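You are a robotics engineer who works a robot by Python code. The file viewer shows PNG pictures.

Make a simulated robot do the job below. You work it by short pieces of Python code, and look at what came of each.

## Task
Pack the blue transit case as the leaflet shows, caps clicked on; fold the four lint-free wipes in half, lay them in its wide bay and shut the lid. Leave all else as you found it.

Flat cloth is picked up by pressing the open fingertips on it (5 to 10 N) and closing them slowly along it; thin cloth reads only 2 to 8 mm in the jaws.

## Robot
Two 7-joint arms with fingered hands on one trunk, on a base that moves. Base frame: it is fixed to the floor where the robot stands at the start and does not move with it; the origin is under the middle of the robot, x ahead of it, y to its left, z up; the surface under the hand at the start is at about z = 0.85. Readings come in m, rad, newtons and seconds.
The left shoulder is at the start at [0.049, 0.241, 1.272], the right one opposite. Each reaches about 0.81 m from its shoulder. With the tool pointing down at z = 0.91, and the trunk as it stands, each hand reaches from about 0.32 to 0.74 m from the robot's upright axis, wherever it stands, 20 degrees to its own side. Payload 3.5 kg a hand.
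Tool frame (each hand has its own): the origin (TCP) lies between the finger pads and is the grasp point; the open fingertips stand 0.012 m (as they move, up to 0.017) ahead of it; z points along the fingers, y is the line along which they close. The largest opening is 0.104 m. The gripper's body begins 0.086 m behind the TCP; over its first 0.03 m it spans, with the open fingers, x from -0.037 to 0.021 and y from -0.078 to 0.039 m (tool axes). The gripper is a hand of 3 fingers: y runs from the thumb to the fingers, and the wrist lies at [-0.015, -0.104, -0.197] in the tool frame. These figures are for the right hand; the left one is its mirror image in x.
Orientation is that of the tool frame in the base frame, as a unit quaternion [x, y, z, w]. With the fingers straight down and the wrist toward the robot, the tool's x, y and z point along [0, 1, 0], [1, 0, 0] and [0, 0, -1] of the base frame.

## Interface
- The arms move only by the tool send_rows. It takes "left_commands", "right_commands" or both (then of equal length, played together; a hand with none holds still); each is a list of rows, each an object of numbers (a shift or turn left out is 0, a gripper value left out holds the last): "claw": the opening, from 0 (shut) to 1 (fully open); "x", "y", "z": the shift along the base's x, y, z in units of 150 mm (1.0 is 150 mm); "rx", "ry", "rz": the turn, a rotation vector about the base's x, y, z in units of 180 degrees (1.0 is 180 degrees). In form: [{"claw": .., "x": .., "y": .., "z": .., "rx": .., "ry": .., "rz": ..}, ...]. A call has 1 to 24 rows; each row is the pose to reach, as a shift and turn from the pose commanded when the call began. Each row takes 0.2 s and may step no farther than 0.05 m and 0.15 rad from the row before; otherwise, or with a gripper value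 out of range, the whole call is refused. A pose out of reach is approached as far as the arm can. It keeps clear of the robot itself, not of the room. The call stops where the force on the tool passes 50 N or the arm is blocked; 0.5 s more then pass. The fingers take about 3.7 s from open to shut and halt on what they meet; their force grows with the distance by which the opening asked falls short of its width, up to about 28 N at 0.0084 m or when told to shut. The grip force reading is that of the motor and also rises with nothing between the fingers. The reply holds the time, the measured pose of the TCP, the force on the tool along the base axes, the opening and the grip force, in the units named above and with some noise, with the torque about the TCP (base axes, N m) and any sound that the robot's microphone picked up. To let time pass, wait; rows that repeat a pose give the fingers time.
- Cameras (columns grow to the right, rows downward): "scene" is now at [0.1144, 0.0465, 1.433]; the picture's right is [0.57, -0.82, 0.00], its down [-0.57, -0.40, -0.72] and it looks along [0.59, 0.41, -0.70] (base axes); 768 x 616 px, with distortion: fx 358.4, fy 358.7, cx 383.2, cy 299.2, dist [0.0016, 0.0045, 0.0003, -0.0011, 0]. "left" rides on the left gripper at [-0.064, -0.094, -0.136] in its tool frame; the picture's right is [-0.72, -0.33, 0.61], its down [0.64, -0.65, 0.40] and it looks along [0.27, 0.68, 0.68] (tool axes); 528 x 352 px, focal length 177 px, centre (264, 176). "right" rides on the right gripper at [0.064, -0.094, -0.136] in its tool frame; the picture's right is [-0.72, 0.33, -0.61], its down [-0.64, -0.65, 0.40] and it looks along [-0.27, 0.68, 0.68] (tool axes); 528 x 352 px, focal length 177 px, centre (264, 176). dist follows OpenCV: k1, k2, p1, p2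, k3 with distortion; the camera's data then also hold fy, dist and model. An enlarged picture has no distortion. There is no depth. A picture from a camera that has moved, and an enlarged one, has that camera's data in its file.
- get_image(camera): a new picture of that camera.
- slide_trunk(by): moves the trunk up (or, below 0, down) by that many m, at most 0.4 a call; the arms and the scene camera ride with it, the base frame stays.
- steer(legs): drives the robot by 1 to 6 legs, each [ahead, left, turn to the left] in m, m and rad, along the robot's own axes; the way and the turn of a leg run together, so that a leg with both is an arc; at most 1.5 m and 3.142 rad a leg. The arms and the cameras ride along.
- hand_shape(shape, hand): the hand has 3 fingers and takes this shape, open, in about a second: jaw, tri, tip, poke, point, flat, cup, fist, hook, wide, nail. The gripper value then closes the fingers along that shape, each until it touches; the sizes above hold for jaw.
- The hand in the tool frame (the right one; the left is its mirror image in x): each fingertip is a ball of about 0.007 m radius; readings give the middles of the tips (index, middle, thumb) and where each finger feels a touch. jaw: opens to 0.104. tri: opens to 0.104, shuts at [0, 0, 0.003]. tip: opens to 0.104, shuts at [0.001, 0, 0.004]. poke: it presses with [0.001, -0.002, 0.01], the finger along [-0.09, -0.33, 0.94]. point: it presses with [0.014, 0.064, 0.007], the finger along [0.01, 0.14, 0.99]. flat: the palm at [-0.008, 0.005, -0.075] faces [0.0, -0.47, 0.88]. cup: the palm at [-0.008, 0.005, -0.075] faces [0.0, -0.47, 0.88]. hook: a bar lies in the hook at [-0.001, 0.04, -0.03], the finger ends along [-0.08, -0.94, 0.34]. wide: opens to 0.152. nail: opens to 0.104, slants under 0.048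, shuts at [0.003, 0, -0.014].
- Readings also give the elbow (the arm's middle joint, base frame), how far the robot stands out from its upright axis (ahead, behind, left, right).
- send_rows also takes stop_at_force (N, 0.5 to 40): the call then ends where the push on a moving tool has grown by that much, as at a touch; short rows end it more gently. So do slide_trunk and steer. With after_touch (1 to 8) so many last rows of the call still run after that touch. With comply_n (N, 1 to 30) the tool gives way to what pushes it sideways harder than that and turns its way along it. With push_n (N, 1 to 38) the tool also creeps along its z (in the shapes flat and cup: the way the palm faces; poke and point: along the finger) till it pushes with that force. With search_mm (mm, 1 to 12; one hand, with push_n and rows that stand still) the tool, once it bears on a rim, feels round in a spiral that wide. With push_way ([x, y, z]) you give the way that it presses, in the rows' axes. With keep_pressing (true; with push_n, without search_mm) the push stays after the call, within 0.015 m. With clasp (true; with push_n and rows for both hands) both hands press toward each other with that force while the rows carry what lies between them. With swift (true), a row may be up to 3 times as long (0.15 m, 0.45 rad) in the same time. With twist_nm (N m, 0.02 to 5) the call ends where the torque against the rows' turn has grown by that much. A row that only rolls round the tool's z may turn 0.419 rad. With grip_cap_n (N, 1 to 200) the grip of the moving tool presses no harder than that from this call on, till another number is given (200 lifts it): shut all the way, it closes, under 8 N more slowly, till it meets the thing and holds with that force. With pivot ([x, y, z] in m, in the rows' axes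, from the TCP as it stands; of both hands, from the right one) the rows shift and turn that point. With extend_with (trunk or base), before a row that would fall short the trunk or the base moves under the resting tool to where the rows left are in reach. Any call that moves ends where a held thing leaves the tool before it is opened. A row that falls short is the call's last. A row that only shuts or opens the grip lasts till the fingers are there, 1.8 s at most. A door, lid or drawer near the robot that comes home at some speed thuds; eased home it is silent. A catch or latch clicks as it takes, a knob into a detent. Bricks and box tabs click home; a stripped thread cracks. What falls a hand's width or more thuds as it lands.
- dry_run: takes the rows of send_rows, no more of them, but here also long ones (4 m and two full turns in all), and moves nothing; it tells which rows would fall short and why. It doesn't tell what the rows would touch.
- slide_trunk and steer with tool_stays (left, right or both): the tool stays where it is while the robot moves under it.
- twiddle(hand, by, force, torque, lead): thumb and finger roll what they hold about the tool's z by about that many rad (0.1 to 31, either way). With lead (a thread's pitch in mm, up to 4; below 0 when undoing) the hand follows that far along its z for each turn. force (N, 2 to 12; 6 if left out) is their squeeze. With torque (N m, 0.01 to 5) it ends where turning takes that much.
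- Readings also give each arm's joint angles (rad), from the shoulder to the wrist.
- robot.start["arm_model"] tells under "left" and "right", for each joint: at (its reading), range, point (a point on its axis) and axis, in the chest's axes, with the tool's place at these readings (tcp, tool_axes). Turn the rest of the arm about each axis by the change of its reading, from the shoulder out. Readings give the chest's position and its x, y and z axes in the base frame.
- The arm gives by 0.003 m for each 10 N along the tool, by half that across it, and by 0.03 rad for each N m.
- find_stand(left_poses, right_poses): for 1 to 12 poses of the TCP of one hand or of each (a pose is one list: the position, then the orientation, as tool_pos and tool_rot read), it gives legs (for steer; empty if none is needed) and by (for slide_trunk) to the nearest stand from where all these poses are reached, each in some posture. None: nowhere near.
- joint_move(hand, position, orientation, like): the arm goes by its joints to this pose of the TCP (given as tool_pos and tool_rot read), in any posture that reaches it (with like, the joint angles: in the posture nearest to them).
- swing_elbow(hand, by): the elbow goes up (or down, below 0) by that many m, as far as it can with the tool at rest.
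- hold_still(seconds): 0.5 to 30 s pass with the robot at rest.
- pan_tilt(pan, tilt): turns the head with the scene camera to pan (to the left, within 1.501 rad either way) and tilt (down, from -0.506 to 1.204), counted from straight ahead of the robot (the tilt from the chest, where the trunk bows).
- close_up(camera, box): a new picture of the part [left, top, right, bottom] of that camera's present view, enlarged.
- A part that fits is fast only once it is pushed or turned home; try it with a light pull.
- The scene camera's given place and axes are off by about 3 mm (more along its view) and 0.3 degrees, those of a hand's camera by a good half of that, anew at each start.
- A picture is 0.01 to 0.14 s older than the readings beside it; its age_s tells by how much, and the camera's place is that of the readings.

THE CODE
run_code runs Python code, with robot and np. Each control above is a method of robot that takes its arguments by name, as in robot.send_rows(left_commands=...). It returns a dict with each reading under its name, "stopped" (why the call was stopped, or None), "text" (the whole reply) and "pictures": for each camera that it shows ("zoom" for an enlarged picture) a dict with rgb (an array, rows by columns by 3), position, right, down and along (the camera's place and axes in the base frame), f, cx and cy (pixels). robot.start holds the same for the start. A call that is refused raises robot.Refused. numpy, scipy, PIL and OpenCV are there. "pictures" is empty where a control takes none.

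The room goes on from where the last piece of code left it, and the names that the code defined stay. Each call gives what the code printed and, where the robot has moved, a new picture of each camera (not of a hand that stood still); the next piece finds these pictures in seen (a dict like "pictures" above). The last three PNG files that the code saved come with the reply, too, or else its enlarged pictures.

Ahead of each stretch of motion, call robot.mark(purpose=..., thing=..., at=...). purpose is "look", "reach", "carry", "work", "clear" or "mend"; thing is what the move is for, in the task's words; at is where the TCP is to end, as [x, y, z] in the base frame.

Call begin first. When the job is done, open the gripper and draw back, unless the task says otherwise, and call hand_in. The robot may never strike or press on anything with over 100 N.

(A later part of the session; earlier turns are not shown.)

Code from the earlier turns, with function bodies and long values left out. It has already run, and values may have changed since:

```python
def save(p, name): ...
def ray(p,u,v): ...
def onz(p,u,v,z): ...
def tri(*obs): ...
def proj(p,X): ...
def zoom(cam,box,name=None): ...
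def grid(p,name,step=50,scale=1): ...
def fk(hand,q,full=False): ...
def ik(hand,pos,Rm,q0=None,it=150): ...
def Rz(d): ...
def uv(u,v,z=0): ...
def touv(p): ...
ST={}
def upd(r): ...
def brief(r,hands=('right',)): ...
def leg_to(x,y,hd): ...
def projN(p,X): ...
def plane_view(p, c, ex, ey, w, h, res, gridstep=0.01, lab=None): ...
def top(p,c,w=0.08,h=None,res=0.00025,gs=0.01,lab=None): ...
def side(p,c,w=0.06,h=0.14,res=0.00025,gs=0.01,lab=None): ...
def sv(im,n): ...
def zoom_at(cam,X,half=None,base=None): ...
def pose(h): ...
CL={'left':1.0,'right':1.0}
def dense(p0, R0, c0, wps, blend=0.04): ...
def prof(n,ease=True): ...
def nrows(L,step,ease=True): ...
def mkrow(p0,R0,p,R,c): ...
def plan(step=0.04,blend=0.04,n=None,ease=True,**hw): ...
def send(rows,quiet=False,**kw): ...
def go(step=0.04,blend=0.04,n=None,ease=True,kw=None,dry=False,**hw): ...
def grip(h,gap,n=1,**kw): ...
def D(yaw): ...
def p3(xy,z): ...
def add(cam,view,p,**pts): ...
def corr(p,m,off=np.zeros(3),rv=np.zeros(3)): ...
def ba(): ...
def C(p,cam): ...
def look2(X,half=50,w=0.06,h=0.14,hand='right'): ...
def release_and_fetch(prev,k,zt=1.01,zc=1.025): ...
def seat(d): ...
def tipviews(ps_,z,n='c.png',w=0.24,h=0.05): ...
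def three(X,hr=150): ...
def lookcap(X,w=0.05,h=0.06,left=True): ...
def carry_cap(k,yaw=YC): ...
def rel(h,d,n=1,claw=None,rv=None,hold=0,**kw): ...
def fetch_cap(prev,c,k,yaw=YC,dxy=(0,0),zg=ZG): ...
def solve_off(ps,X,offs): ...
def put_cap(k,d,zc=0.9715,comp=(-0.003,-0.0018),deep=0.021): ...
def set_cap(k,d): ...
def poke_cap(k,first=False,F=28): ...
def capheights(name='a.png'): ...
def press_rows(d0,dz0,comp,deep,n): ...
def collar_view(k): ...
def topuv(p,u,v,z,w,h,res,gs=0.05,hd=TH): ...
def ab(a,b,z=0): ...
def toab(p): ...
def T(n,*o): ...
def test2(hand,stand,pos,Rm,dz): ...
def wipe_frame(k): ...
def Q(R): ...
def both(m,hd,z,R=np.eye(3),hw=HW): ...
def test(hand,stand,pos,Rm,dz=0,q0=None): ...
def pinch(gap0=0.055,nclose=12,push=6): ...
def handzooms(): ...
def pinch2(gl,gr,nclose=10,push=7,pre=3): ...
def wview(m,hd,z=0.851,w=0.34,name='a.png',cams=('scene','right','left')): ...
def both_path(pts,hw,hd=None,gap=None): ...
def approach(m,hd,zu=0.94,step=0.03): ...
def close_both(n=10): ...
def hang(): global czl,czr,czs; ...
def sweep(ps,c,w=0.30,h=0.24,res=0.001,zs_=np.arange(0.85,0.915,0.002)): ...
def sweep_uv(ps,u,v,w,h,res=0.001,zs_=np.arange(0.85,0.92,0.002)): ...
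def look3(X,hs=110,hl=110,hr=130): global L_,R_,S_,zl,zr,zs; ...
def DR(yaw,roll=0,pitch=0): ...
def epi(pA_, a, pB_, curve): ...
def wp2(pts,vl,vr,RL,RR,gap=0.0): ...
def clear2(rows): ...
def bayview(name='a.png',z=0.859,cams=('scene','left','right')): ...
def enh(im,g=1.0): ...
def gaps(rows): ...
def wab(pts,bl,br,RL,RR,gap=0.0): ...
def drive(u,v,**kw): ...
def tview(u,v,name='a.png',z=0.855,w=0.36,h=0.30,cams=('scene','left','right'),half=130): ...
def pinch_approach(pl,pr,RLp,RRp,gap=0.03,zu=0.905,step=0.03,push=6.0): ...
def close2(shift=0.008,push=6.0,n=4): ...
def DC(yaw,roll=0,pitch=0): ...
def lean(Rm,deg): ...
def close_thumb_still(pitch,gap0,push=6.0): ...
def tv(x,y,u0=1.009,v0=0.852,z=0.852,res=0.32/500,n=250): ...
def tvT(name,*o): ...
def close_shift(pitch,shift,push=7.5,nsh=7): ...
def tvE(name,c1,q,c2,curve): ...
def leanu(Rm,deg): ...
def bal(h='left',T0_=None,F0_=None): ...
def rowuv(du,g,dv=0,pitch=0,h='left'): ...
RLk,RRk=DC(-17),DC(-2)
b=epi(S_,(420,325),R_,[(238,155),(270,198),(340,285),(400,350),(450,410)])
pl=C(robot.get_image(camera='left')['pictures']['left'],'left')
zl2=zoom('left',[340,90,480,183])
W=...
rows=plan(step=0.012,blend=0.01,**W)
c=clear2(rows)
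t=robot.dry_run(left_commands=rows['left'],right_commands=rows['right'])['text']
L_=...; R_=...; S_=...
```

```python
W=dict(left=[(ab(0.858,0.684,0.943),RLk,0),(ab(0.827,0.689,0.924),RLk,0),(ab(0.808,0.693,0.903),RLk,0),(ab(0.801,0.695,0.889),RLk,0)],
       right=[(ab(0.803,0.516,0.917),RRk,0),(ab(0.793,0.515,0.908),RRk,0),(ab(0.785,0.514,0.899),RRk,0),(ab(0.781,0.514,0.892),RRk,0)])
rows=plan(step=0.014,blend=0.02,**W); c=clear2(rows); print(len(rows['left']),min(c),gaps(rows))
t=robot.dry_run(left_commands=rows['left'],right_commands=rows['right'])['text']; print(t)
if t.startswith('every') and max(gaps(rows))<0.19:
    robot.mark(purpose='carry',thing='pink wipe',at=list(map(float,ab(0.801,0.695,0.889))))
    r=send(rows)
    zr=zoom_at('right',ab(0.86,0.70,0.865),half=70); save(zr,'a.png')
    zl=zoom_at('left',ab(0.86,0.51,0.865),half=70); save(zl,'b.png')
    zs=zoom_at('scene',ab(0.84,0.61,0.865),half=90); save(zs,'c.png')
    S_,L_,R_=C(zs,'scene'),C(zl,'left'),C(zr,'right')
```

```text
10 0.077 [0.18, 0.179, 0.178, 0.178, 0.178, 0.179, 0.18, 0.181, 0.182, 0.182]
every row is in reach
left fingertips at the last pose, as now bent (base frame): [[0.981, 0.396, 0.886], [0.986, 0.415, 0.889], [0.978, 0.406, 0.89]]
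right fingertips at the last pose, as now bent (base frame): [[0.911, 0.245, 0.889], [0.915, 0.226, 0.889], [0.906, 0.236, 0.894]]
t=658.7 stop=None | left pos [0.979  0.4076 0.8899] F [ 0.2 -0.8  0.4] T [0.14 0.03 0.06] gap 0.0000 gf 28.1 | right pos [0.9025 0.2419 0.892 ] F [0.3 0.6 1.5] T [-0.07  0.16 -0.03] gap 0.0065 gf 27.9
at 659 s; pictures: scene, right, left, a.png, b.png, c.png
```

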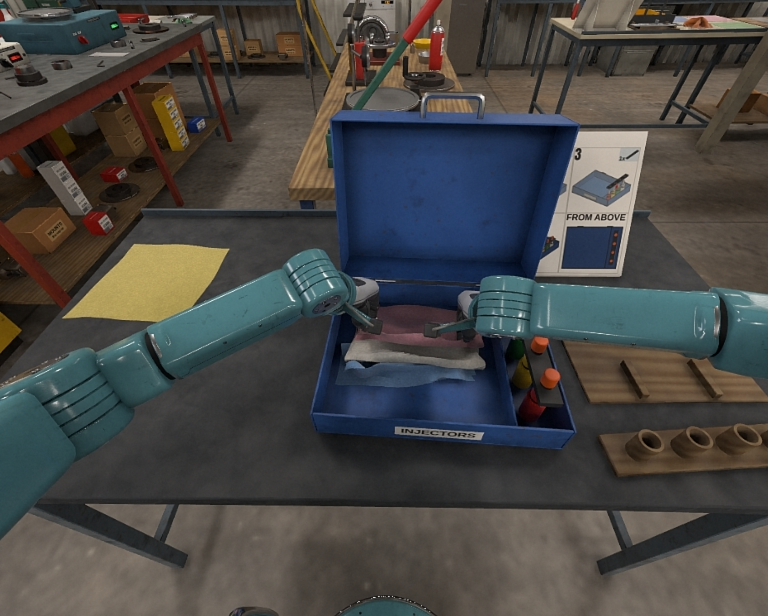

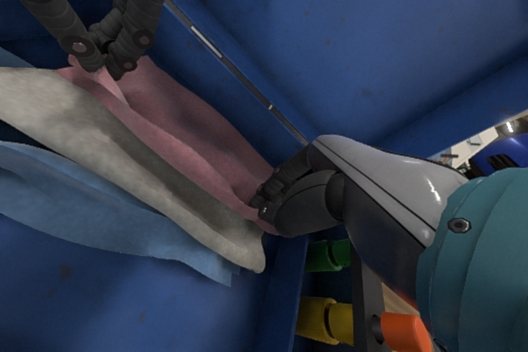

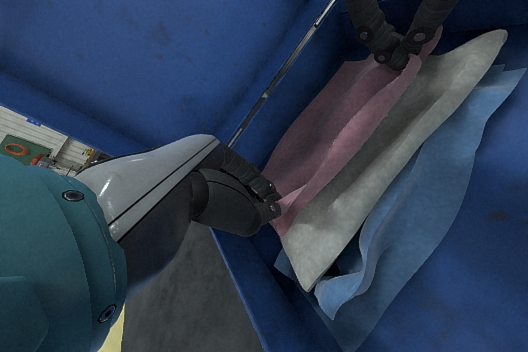

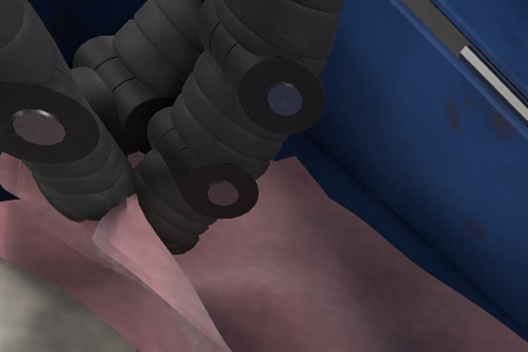

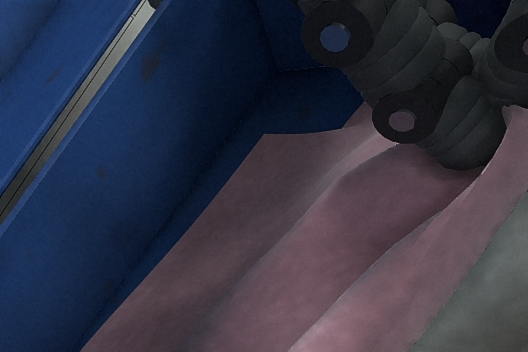

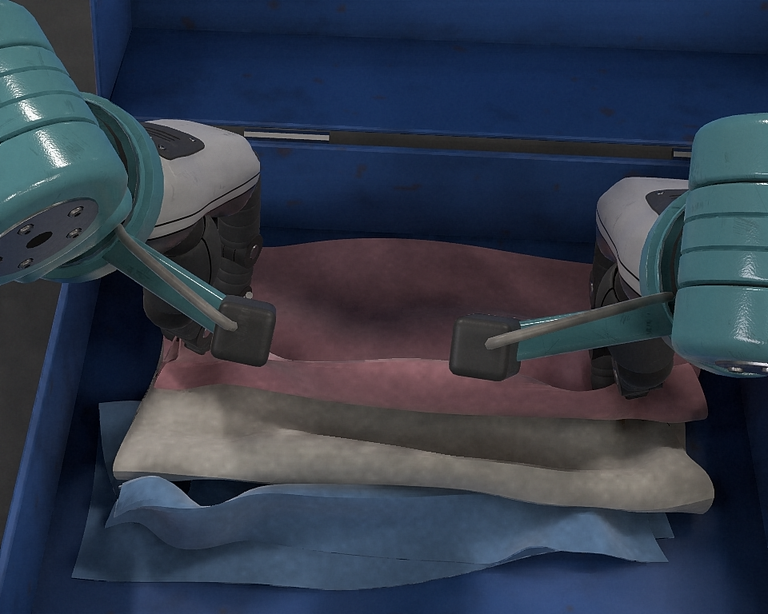

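```python
for z in (0.86,0.87): print(z,'L low',toab(onz(R_,296,156,z)),'cross',toab(onz(R_,329,196,z)),'R top',toab(onz(L_,263,134,z)),toab(onz(L_,345,128,z)),toab(onz(L_,365,100,z)))
z1=zoom_at('left',ab(0.86,0.48,0.865),half=35); sv(enh(z1['rgb']),'a.png')
z2=zoom_at('right',ab(0.83,0.47,0.865),half=70); sv(enh(z2['rgb']),'b.png')
z3=zoom_at('scene',ab(0.83,0.48,0.865),half=35); sv(enh(z3['rgb']),'c.png')
```

```text
0.86 L low [0.8822 0.7077 0.86  ] cross [0.8784 0.6934 0.86  ] R top [0.8788 0.4862 0.86  ] [0.8482 0.4852 0.86  ] [0.8485 0.4743 0.86  ]
0.87 L low [0.8706 0.7001 0.87  ] cross [0.8671 0.6867 0.87  ] R top [0.8675 0.4968 0.87  ] [0.8388 0.4958 0.87  ] [0.8391 0.4856 0.87  ]
at 659 s; pictures: a.png, b.png, c.png
```

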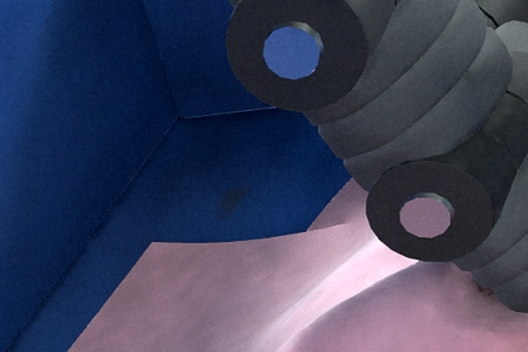

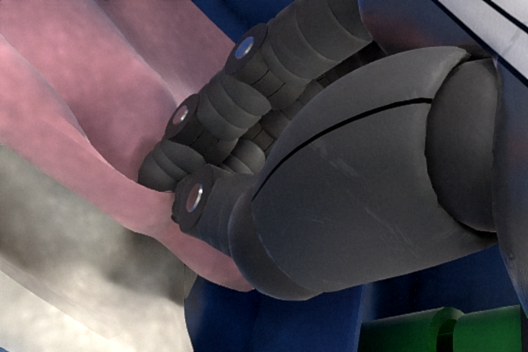

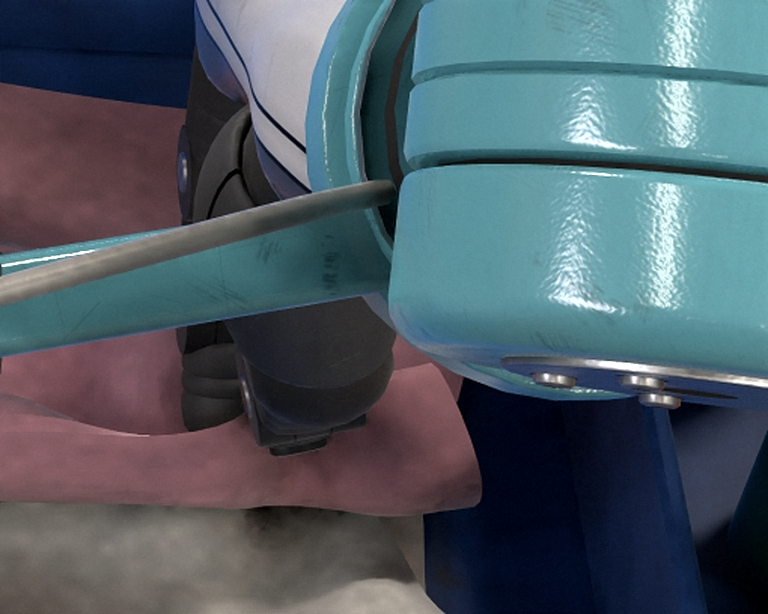

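```python
W=dict(right=[(ab(0.79,0.518,0.903),RRk,0),(ab(0.812,0.523,0.903),RRk,0)])
rows=plan(step=0.01,blend=0.01,**W); c=clear2(rows); print(len(rows['right']),min(c))
robot.mark(purpose='work',thing='pink wipe (square its edges at the back wall)',at=list(map(float,ab(0.812,0.523,0.903))))
r=send(rows)
zr=zoom_at('right',ab(0.86,0.70,0.865),half=70); save(zr,'a.png')
zl=zoom_at('left',ab(0.86,0.50,0.865),half=55); sv(enh(zl['rgb']),'b.png')
zs=zoom_at('scene',ab(0.84,0.61,0.865),half=90); save(zs,'c.png')
S_,L_,R_=C(zs,'scene'),C(zl,'left'),C(zr,'right')
```

```text
6 0.077
t=660.4 stop=None | right pos [0.9356 0.2404 0.9031] F [-0.6  0.5  0.4] T [-0.08 -0.04 -0.01] gap 0.0065 gf 28.3
at 660 s; pictures: scene, right, a.png, b.png, c.png
```

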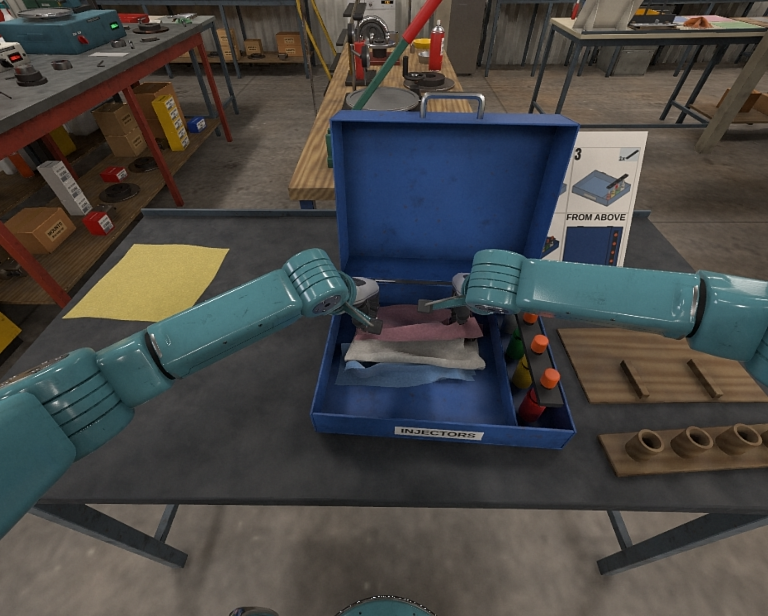

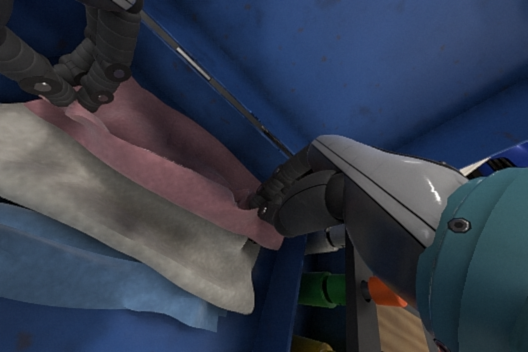

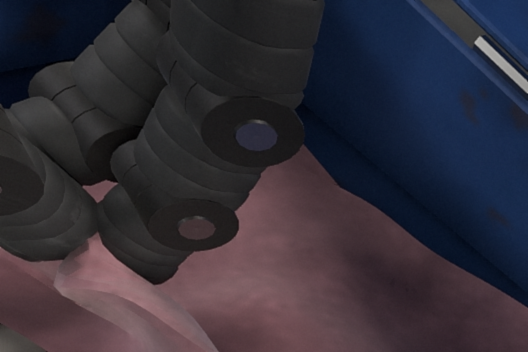

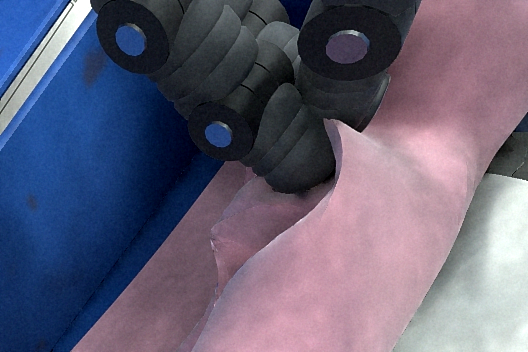

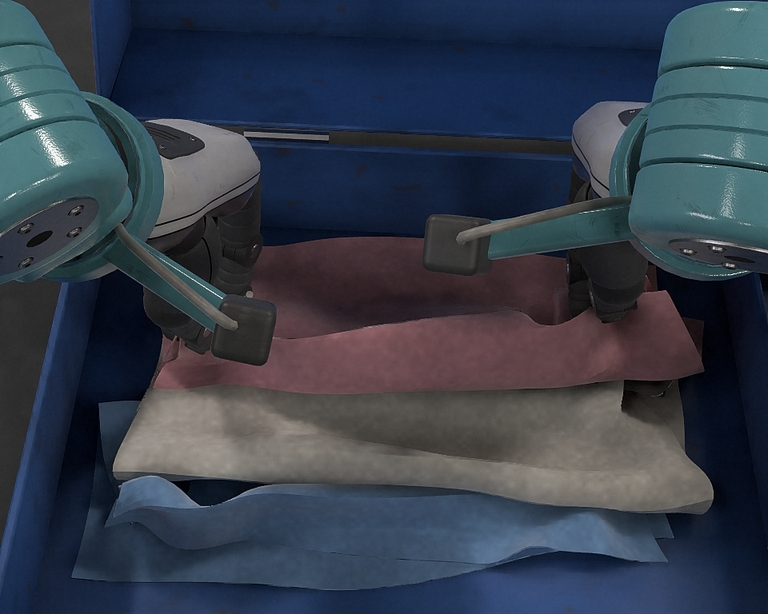

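```python
print('bottom R',toab(onz(S_,703,320,0.86)),toab(onz(S_,703,320,0.87)))
W=dict(right=[(ab(0.785,0.517,0.901),RRk,0),(ab(0.768,0.515,0.891),RRk,0)],left=[(ab(0.798,0.697,0.888),RLk,0)])
rows=plan(step=0.012,blend=0.01,**W); c=clear2(rows); print(len(rows['right']),min(c),gaps(rows))
robot.mark(purpose='carry',thing='pink wipe',at=list(map(float,ab(0.768,0.515,0.891))))
r=send(rows)
robot.mark(purpose='clear',thing='pink wipe',at=list(map(float,ab(0.775,0.515,0.95))))
r=send({'left':[dict(claw=0.022/0.104)]*2,'right':[dict(claw=0.026/0.104)]*2})
W=dict(left=[(ab(0.798,0.697,0.905),RLk,0.022),(ab(0.798,0.70,0.955),RLk,0.022)],
       right=[(ab(0.768,0.515,0.907),RRk,0.026),(ab(0.768,0.513,0.955),RRk,0.026)])
r=go(step=0.02,blend=0.01,**W)
zr=zoom_at('right',ab(0.83,0.62,0.865),half=130); save(zr,'a.png')
zl=zoom_at('left',ab(0.84,0.56,0.865),half=110); save(zl,'b.png')
zs=zoom_at('scene',ab(0.82,0.60,0.865),half=90); save(zs,'c.png')
S_,L_,R_=C(zs,'scene'),C(zl,'left'),C(zr,'right')
```

```text
bottom R [0.849  0.4654 0.86  ] [0.8403 0.4684 0.87  ]
6 0.078 [0.174, 0.177, 0.179, 0.182, 0.184, 0.184]
t=661.9 stop=None | right pos [0.8911 0.2466 0.8905] F [0.9 0.5 1. ] T [-0.05  0.18 -0.04] gap 0.0065 gf 27.9 | left pos [0.977  0.409  0.8877] F [ 0.4 -0.7  0.1] T [0.11 0.05 0.04] gap 0.0000 gf 27.7
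t=663.1 stop=None | left pos [0.9771 0.409  0.8877] F [ 0.4 -0.8  0.1] T [0.14 0.06 0.03] gap 0.0230 gf 0.0 | right pos [0.8912 0.2465 0.8906] F [0.7 0.5 1.1] T [-0.06  0.18 -0.04] gap 0.0270 gf 0.0
t=664.6 stop=None | left pos [0.9781 0.4134 0.9551] F [-0.1 -0.2 -0.4] T [ 0.03 -0.04  0.02] gap 0.0230 gf 0.1 | right pos [0.8907 0.2451 0.955 ] F [ 0.5 -0.2  0. ] T [0.01 0.08 0.  ] gap 0.0270 gf 0.0
at 665 s; pictures: scene, right, left, a.png, b.png, c.png
```

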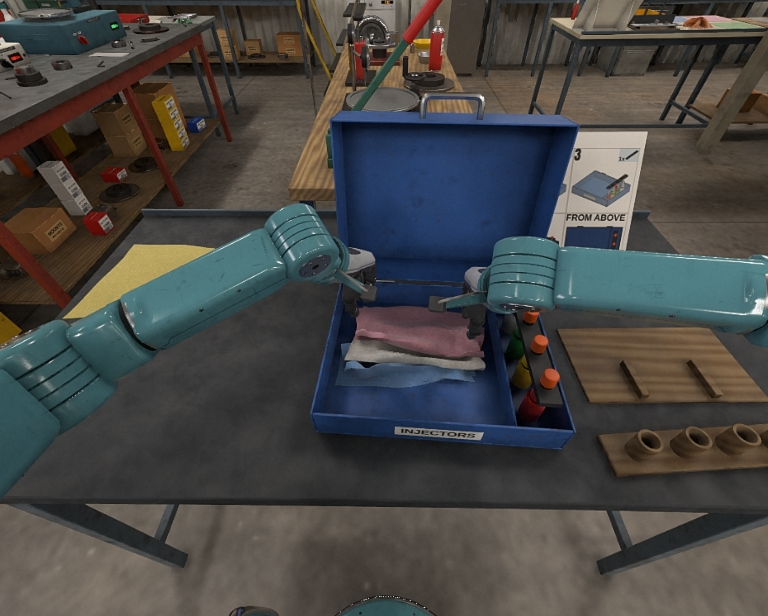

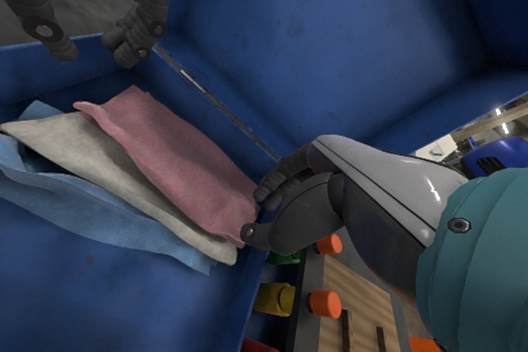

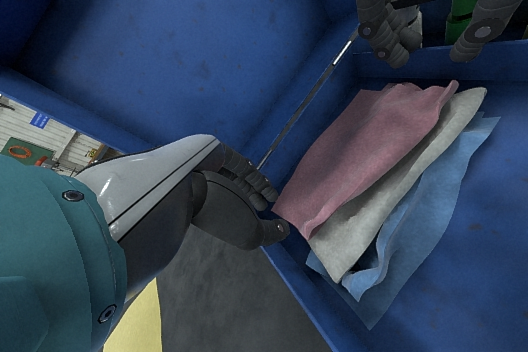

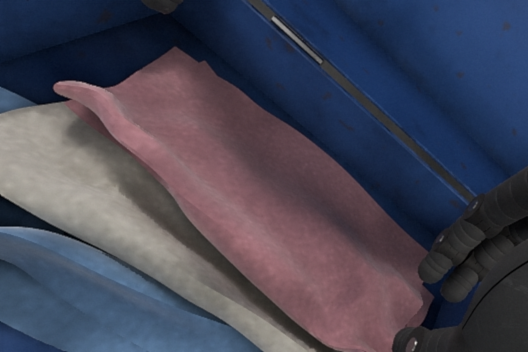

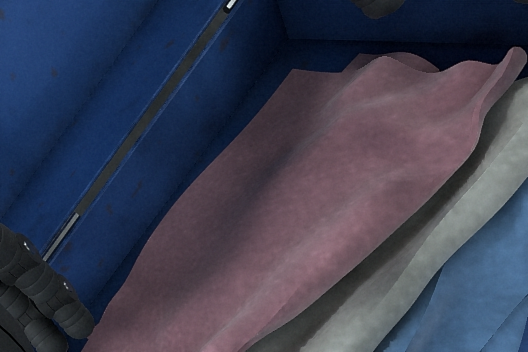

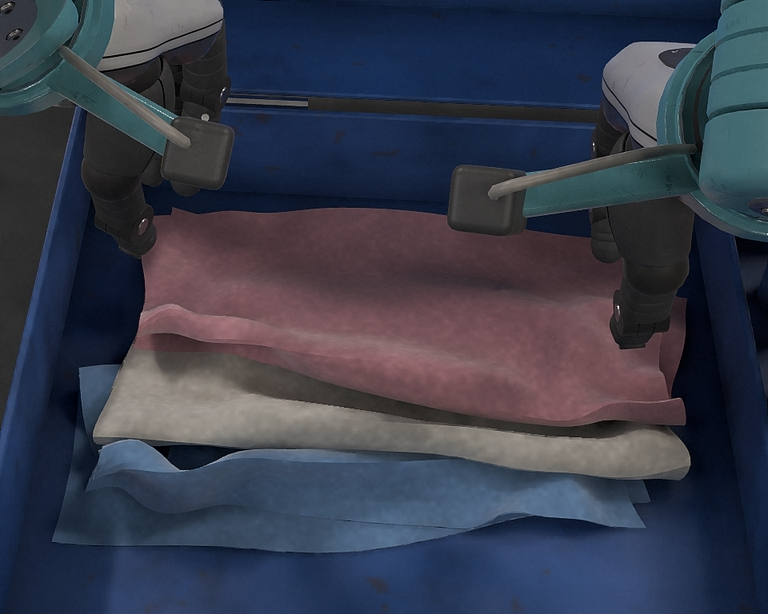

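```python
a1=T('lowL',(S_,173,207),(R_,204,61))
print('topL',toab(onz(R_,176,46,0.864)),toab(onz(R_,176,46,0.87)))
a3=T('lowR',(S_,686,297),(L_,360,54))
for z in (0.858,0.864): print('topR',toab(onz(L_,293,68,z)))
T('foldR',(S_,684,400),(L_,520,48))
T('foldL',(S_,140,320),(R_,55,87))
print(toab(onz(S_,420,403,0.885)),toab(onz(S_,380,208,0.86)))
z1=zoom_at('left',ab(0.85,0.48,0.865),half=35); sv(enh(z1['rgb']),'a.png')
```

```text
lowL [1.0638 0.3927 0.8559] ab [0.8858 0.708  0.8559] uv [0.9282 0.6514 0.8559] [0.0002, 0.0002]
topL [0.8726 0.7196 0.864 ] [0.8674 0.7159 0.87  ]
lowR [0.9465 0.1731 0.8565] ab [0.8437 0.4626 0.8565] uv [0.8709 0.4091 0.8565] [0.0008, 0.0008]
topR [0.877  0.4781 0.858 ]
topR [0.8721 0.483  0.864 ]
foldR [0.8754 0.2136 0.8837] ab [0.7635 0.4786 0.8837] uv [0.7918 0.4301 0.8837] [0.0012, 0.0012]
foldL [0.968  0.4252 0.8894] ab [0.7846 0.7087 0.8894] uv [0.8273 0.6584 0.8894] [0.0019, 0.0019]
[0.7545 0.5881 0.885 ] [0.8886 0.6059 0.86  ]
at 665 s; pictures: a.png
```

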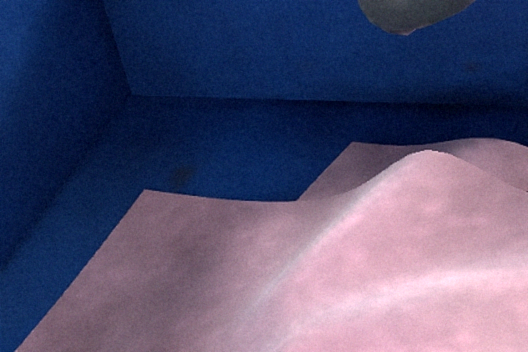

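```python
Rpk=DC(-40,0,19)
tipL=np.array([-0.001,-0.002,0.01])
def tcp_for(tip,Rm,off=tipL): return tip-Rm@off
print('finger dir',toab(Rpk@np.array([0.09,-0.33,0.94])))
tp=tcp_for(ab(0.868,0.495,0.861),Rpk); up=tp+[0,0,0.045]
W=dict(left=[(ab(0.83,0.60,0.955),DC(-30,0,10),0.022),(up,Rpk,0.022),(tp,Rpk,0.022)],right=[(ab(0.74,0.47,1.03),RRk,0.036),(ab(0.70,0.40,1.08),RRk,0.036),(ab(0.69,0.39,1.09),RRk,0.036)])
rows=plan(step=0.035,blend=0.02,**W); c=clear2(rows); print(len(rows['left']),c)
print(robot.dry_run(left_commands=rows['left'],right_commands=rows['right'])['text'])
for n,q in (('wrist',[0.015,-0.104,-0.197]),('cam',[-0.064,-0.094,-0.136]),('kn',[0.028,0.041,-0.06]),('kn2',[0.028,0.03,-0.03]),('th',[0,-0.055,-0.04])): print(n,toab(tp+Rpk@np.array(q)))
```

```text
finger dir [ 0.0533  0.0728 -0.9962]
9 [0.084, 0.089, 0.104, 0.13, 0.124, 0.126, 0.145, 0.175, 0.191]
every row is in reach
left fingertips at the last pose, as now bent (base frame): [[0.985, 0.18, 0.873], [0.999, 0.188, 0.873], [0.971, 0.213, 0.862]]
right fingertips at the last pose, as now bent (base frame): [[0.799, 0.151, 1.086], [0.793, 0.135, 1.086], [0.758, 0.16, 1.087]]
wrist [0.7528 0.6126 1.0235]
cam [0.7245 0.5332 0.9691]
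kn [0.9003 0.5057 0.9412]
kn2 [0.8998 0.5061 0.9092]
th [0.8178 0.5384 0.891 ]
at 665 s; pictures: scene
```

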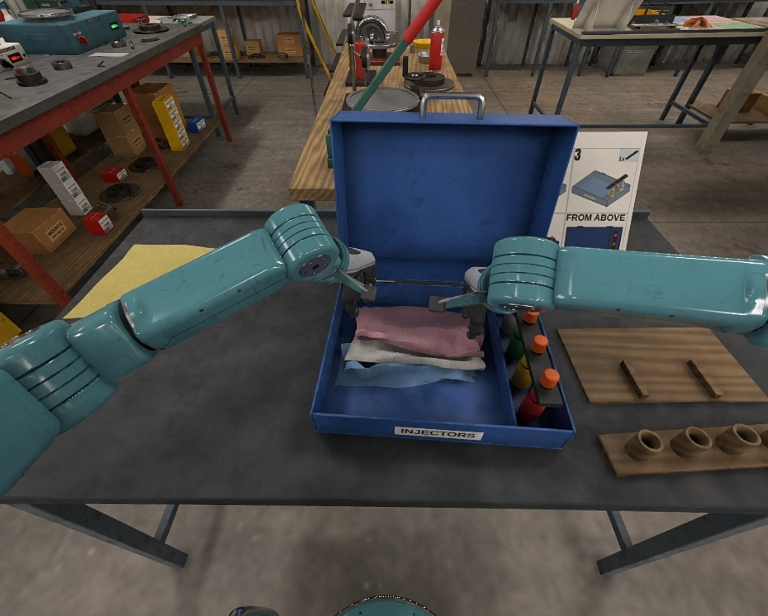

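```python
robot.mark(purpose='mend',thing='pink wipe (even up its right corner)',at=list(map(float,ab(0.866,0.497,0.87))))
r=upd(robot.hand_shape(shape='poke',hand='left')); print(ST['left_fingertips'],ST['left_finger_gap']); CL['left']=1.0
Rpk=DC(-30,0,22)
tp=tcp_for(ab(0.868,0.495,0.857),Rpk); up=tp+[0,0,0.035]
for q in ST['left_fingertips']: print(toab(tp+Rpk@np.array(q)))
W=dict(left=[(ab(0.835,0.58,0.955),DC(-25,0,14),None),(up+[0,0,0.03],Rpk,None),(up,Rpk,None)],right=[(ab(0.745,0.47,1.02),RRk,0.036),(ab(0.72,0.44,1.06),RRk,0.036),(ab(0.72,0.44,1.061),RRk,0.036)])
rows=plan(step=0.035,blend=0.02,**W); c=clear2(rows); print(len(rows['left']),c,rows['left'][0])
for w in rows['left']: w.pop('claw',None)
t=robot.dry_run(left_commands=rows['left'],right_commands=rows['right'])['text']; print(t)
if t.startswith('every') and min(c)>0.07:
    r=send(rows)
    look3(ab(0.868,0.495,0.885),hs=50,hl=70,hr=70)
```

```text
[[-0.0018, 0.0039, 0.0043], [0.0083, -0.0026, -0.0424], [-0.0111, 0.0007, -0.0377]] 0.0
[0.8705 0.4926 0.8645]
[0.8552 0.5131 0.9054]
[0.8496 0.4939 0.9022]
9 [0.081, 0.075, 0.079, 0.091, 0.106, 0.083, 0.071, 0.086, 0.098] {'x': -0.0024976018393463306, 'y': -0.11887951450776554, 'z': 9.430709536184523e-05, 'rx': -0.007076112718041905, 'ry': -0.008540890061503327, 'rz': -0.006171669807503046, 'claw': 1.0}
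every row is in reach
left fingertips at the last pose, as now bent (base frame): [[0.982, 0.194, 0.9], [0.973, 0.219, 0.939], [0.963, 0.201, 0.937]]
right fingertips at the last pose, as now bent (base frame): [[0.843, 0.189, 1.057], [0.837, 0.173, 1.057], [0.802, 0.198, 1.058]]
t=668.7 stop=None | left pos [0.9793 0.1985 0.9017] F [ 0.3  0.6 -0.1] T [-0.06  0.03 -0.04] gap 0.0000 gf 0.1 | right pos [0.8219 0.1903 1.0612] F [0.3 0.6 0.4] T [-0.07  0.07 -0.05] gap 0.0353 gf 0.0
at 669 s; pictures: scene, right, left, a.png, b.png, c.png
```

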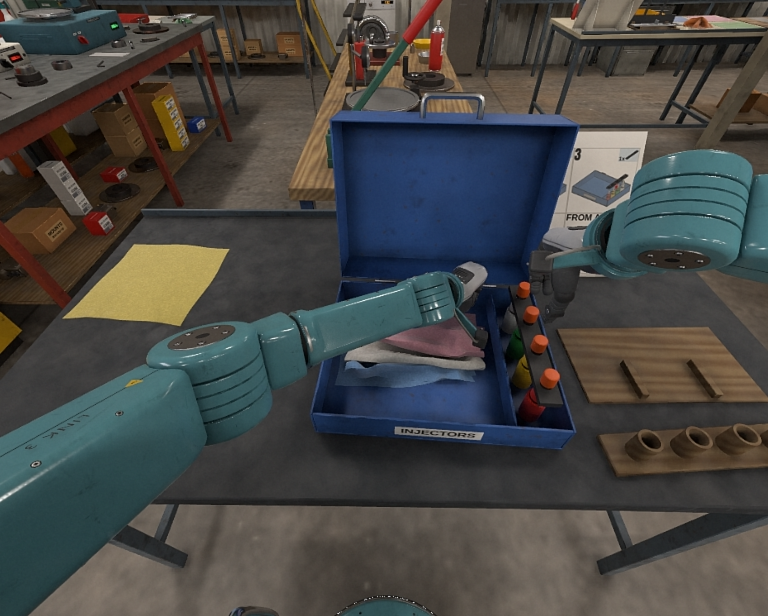

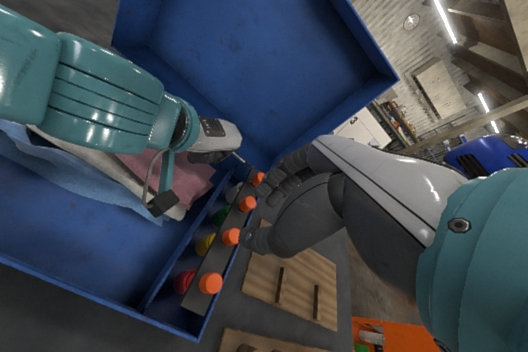

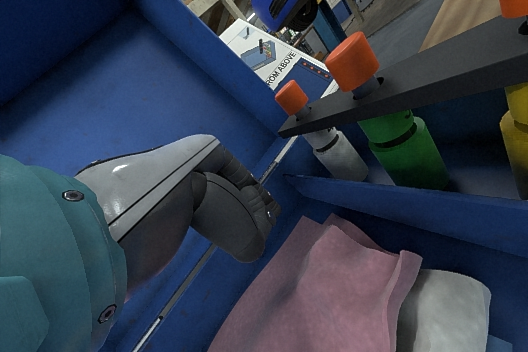

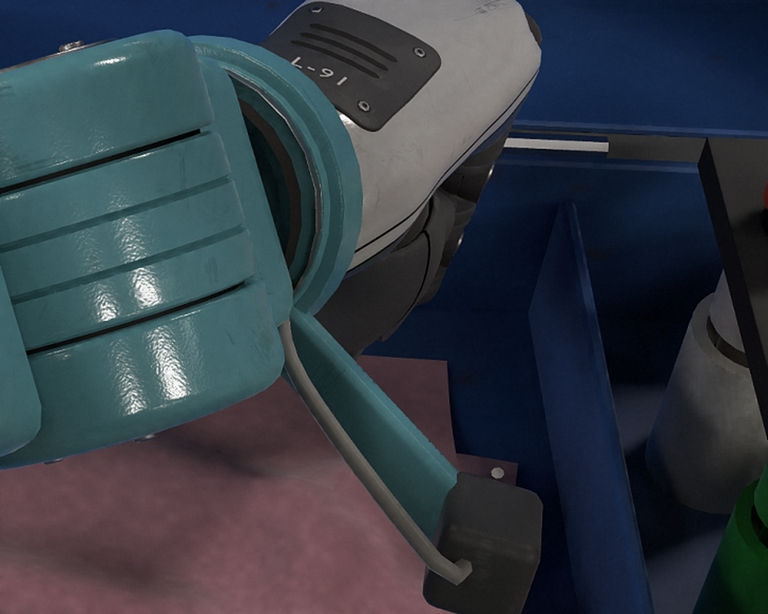

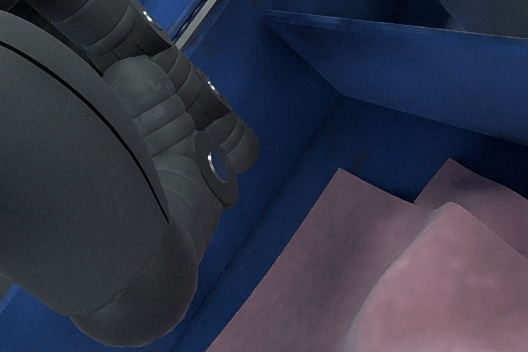

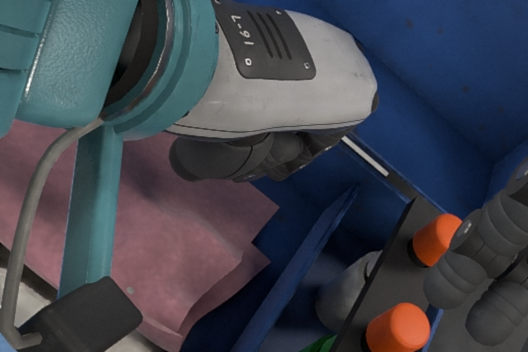

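```python
ct=T('top',(S_,447,361),(L_,339,167),(R_,279,208)); cb=T('bot',(S_,518,463),(L_,450,158),(R_,271,262))
Rpk=DC(-30,0,18)
ball=np.array(ST['left_fingertips'][0])
c0=toab(ct); start=ab(c0[0]-0.008,c0[1]+0.013,0.866)
tp=start-Rpk@ball
rows=plan(step=0.012,blend=0.01,left=[(tp,Rpk,None)])
for w in rows['left']: w.pop('claw',None)
robot.mark(purpose='work',thing='pink wipe (even up its right corner)',at=list(map(float,tp+ab(-0.02,-0.011,0))))
r=send(rows,stop_at_force=5)
print(toab(pose('left')[0]+pose('left')[1]@np.array(ST['left_fingertips'][0])))
if not r['stopped'] or ST['left_tool_pos'][2]<tp[2]+0.003:
    d=ab(-0.020,-0.011,0)/0.15
    rr=[dict(x=0.0)]*3+[dict(x=float(d[0]*k/6),y=float(d[1]*k/6)) for k in range(1,7)]
    r=send({'left':rr},push_n=3.0,push_way=[0,0,-1])
    print(toab(pose('left')[0]+pose('left')[1]@np.array(ST['left_fingertips'][0])))
    look3(ab(0.85,0.485,0.865),hs=50,hl=70,hr=50)
```

```text
top [0.9848 0.175  0.8549] ab [0.8795 0.4765 0.8549] uv [0.9075 0.4208 0.8549] [0.0005, 0.0008, 0.0004]
bot [0.9497 0.1703 0.8514] ab [0.8476 0.461  0.8514] uv [0.8747 0.4073 0.8514] [0.0007, 0.0006, 0.0003]
t=670.5 stop=stopped in row 5 (left hand): the force on the tool changed by as much as was asked; the commanded pose now lies on the row's line, as far along as the tool got | left pos [0.9808 0.1936 0.8799] F [-0.5 -0.1  0.4] T [-0.07 -0.09  0.02] gap 0.0000 gf 0.1 | left_touch: [None, [0.012, 0.0306, -0.0242], None]
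[0.8704 0.4909 0.8774]
at 671 s; pictures: scene, left
```

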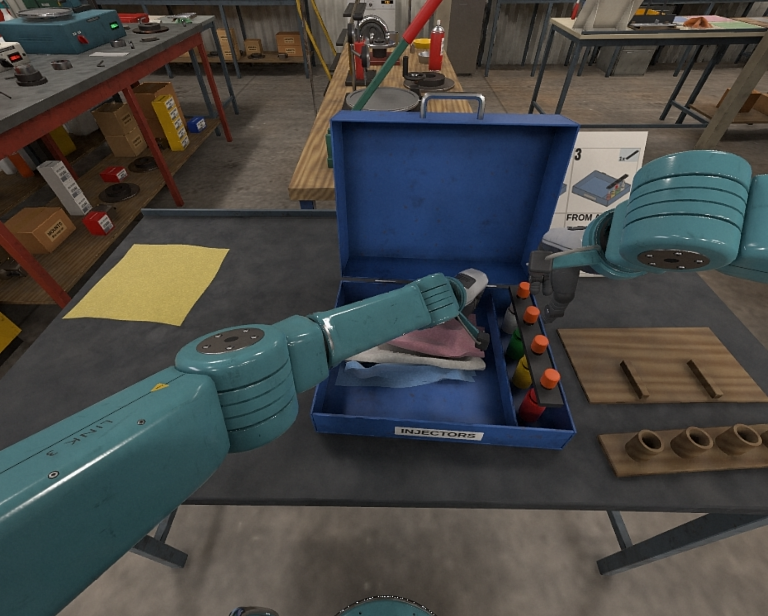

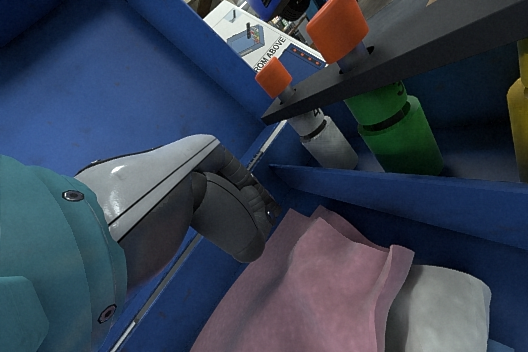

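```python
print('touch at',toab(pose('left')[0]+pose('left')[1]@np.array([0.012,0.0306,-0.0242])))
Rpk=DC(-30,0,23)
start=ab(0.8685,0.490,0.865); tp=start-Rpk@ball
print('knuckle then',toab(tp+Rpk@np.array([0.012,0.035,-0.028])))
rows=plan(step=0.008,blend=0.004,left=[(tp+[0,0,0.0125],Rpk,None),(tp,Rpk,None)])
for w in rows['left']: w.pop('claw',None)
r=send(rows,stop_at_force=5)
print(toab(pose('left')[0]+pose('left')[1]@np.array(ST['left_fingertips'][0])))
if ST['left_tool_pos'][2]<tp[2]+0.003:
    d=ab(-0.018,-0.011,0)/0.15
    rr=[dict(x=0.0)]*3+[dict(x=float(d[0]*k/6),y=float(d[1]*k/6)) for k in range(1,7)]
    r=send({'left':rr},push_n=3.0,push_way=[0,0,-1])
    print(toab(pose('left')[0]+pose('left')[1]@np.array(ST['left_fingertips'][0])))
    look3(ab(0.85,0.485,0.865),hs=50,hl=70,hr=50)
```

```text
touch at [0.8939 0.4927 0.9128]
knuckle then [0.8922 0.4918 0.9068]
t=672.4 stop=None | left pos [0.9782 0.1941 0.8665] F [-2.   0.7  0.5] T [-0.06 -0.12  0.04] gap 0.0000 gf 0.1 | left_touch: [None, [0.0163, 0.0389, -0.0266], None]
[0.8679 0.4905 0.8641]
t=674.7 stop=None | left pos [0.959  0.1886 0.8661] F [ 1.2 -0.2  4.1] T [-0.08  0.01 -0.04] gap 0.0000 gf 0.0
[0.8456 0.4806 0.864 ]
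at 675 s; pictures: scene, left, a.png, b.png, c.png
```

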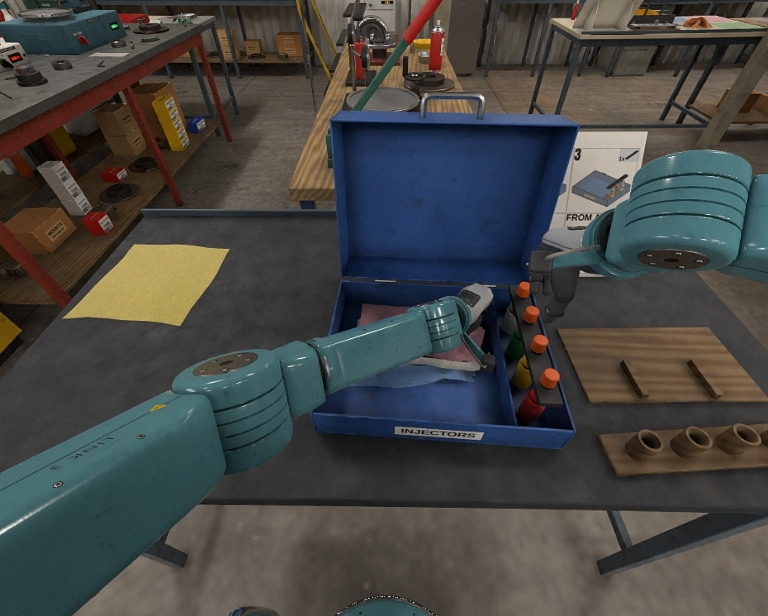

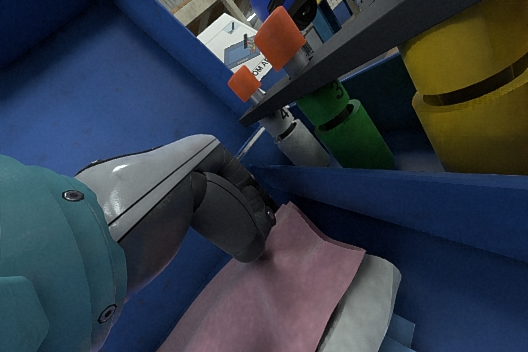

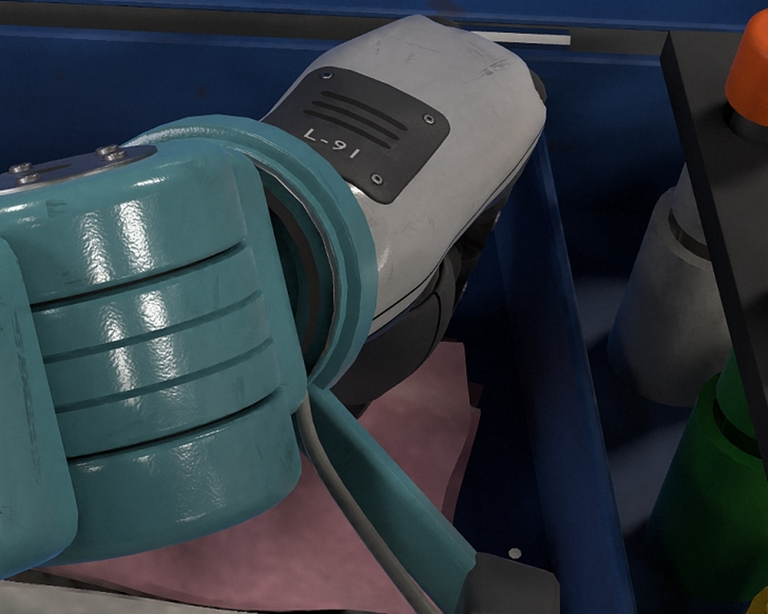

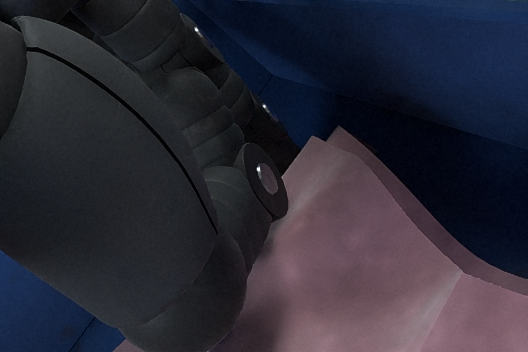

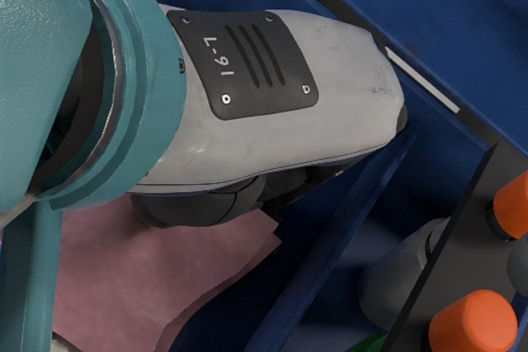

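```python
RLy,RRy=DR(-8),DR(-1)
P0,R0=pose('left')
W=dict(left=[(P0+ab(0.002,0,0.02),R0,None),(ab(0.84,0.51,0.935),R0,None),(ab(0.79,0.63,0.99),DC(-15,0,8),None),(uv(0.78,0.708,1.0),RLy,None)],
       right=[(pose('right')[0]+[0,0,0.001],RRk,0.038),(ab(0.72,0.442,1.06),RRk,0.038),(ab(0.73,0.47,1.04),RRk,0.038),(uv(0.78,0.50,1.0),RRy,0.038)])
rowsL=plan(step=0.03,blend=0.02,left=W['left'])['left']
n=len(rowsL); k=n//2
rowsR=plan(step=0.04,blend=0.02,n=n-k,right=[(ab(0.735,0.48,1.035),RRk,0.038),(uv(0.78,0.50,1.0),RRy,0.038)])['right']
rowsR=[dict(x=0.0,y=0.0,z=0.0)]*(n-len(rowsR))+rowsR
for w in rowsL: w.pop('claw',None)
rows=dict(left=rowsL,right=rowsR); c=clear2(rows); print(n,c)
t=robot.dry_run(left_commands=rows['left'],right_commands=rows['right'])['text']; print(t)
if t.startswith('every') and min(c)>0.07:
    robot.mark(purpose='clear',thing='pink wipe',at=list(map(float,uv(0.78,0.708,1.0))))
    r=send(rows)
    r=upd(robot.hand_shape(shape='jaw',hand='left')); CL['left']=1.0
    zr=zoom_at('right',ab(0.80,0.58,0.865),half=130); save(zr,'a.png')
    zl=zoom_at('left',ab(0.80,0.58,0.865),half=120); save(zl,'b.png')
    zs=zoom_at('scene',ab(0.79,0.60,0.865),half=95); save(zs,'c.png')
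    S_,L_,R_=C(zs,'scene'),C(zl,'left'),C(zr,'right')
```

```text
14 [0.107, 0.096, 0.097, 0.104, 0.117, 0.133, 0.134, 0.119, 0.103, 0.094, 0.09, 0.089, 0.091, 0.093]
every row is in reach
left fingertips at the last pose, as now bent (base frame): [[0.925, 0.486, 0.999], [0.934, 0.496, 1.045], [0.929, 0.482, 1.039]]
right fingertips at the last pose, as now bent (base frame): [[0.908, 0.283, 0.996], [0.903, 0.267, 0.996], [0.857, 0.291, 0.997]]
t=678.7 stop=None | left pos [0.9345 0.4862 0.9983] F [ 0.2 -0.9 -0.2] T [0.14 0.   0.06] gap 0.0000 gf 0.0 | right pos [0.8824 0.2845 0.9996] F [-0.3  0.2  0.5] T [-0.05 -0.01  0.  ] gap 0.0371 gf 0.0
at 680 s; pictures: scene, right, left, a.png, b.png, c.png
```

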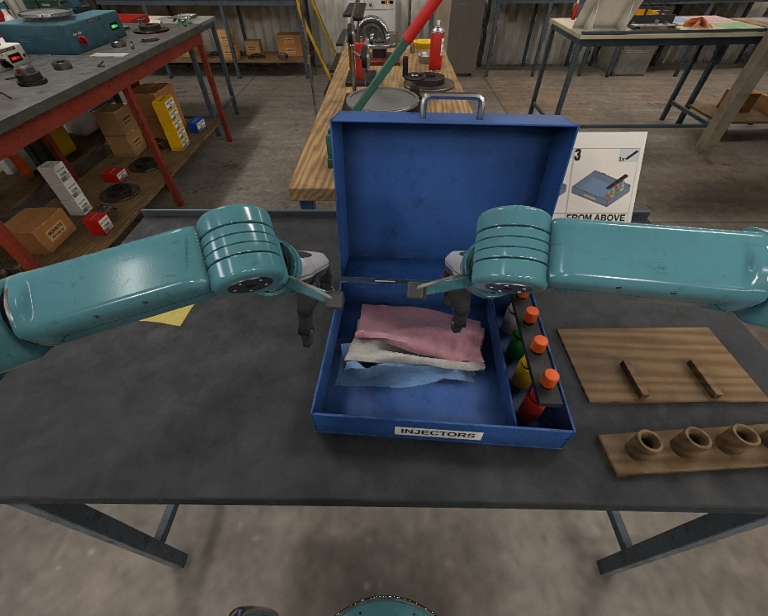

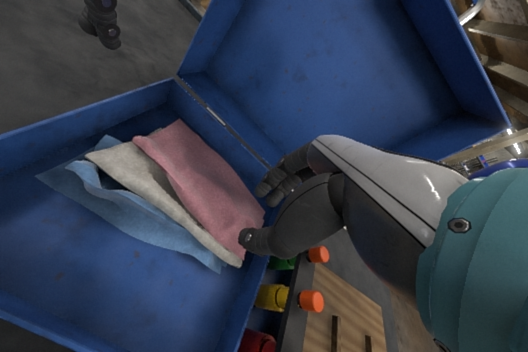

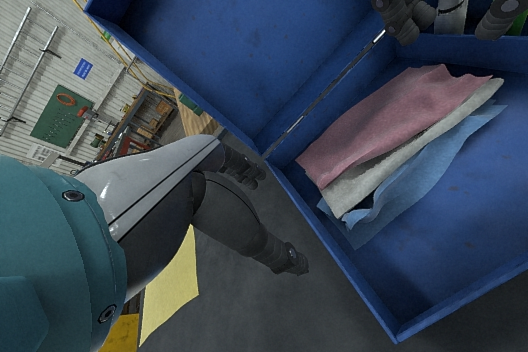

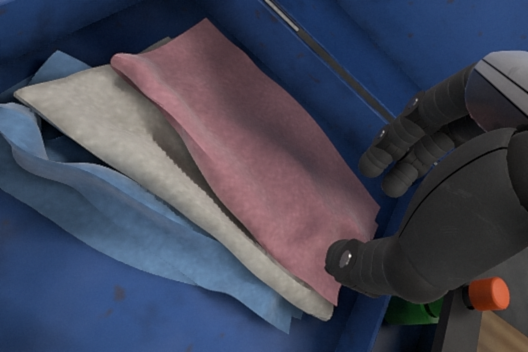

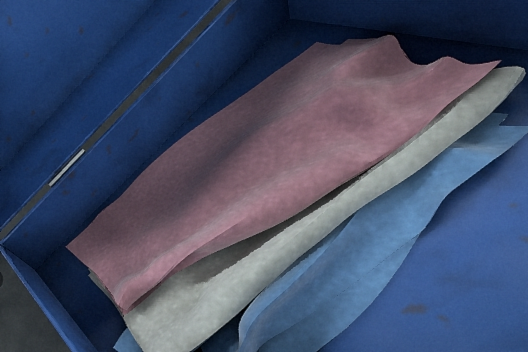

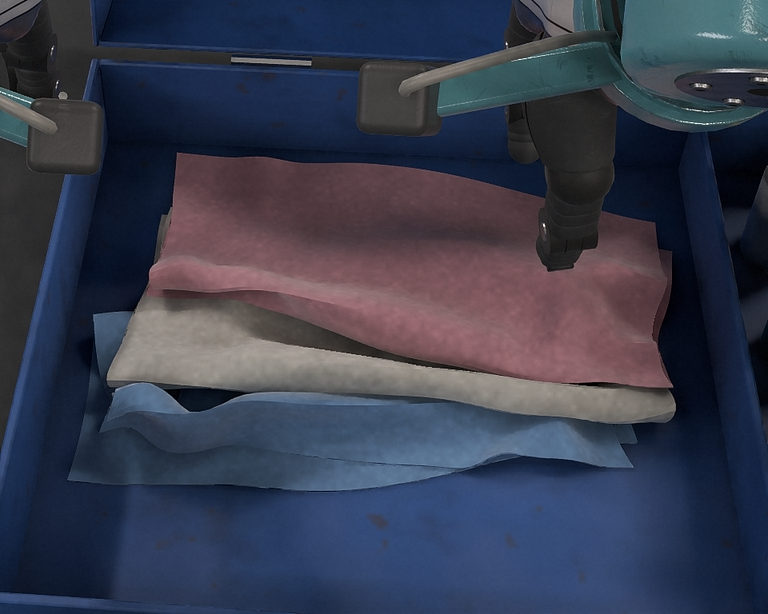

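```python
robot.mark(purpose='reach',thing='yellow wipe',at=list(map(float,uv(0.915,1.036,0.865))))
r=drive(0.28,1.135)
tview(1.01,1.132,'a.png',z=0.852,w=0.32,h=0.32,half=110)
```

```text
t=682.8 stop=None | left pos [1.0723 0.9964 0.9981] F [-0.2 -0.4 -0.3] T [ 0.04 -0.03  0.04] gap 0.1015 gf 0.1 | right pos [1.0186 0.795  0.9997] F [-0.2  0.4  0.8] T [-0.06  0.05 -0.03] gap 0.0371 gf 0.1
base [0.2839 1.1333 0.    ] -14.725015334862157 L [0.7822 1.2373 0.9981] R [0.7817 1.0288 0.9997]
at 683 s; pictures: scene, right, left, a.png
```

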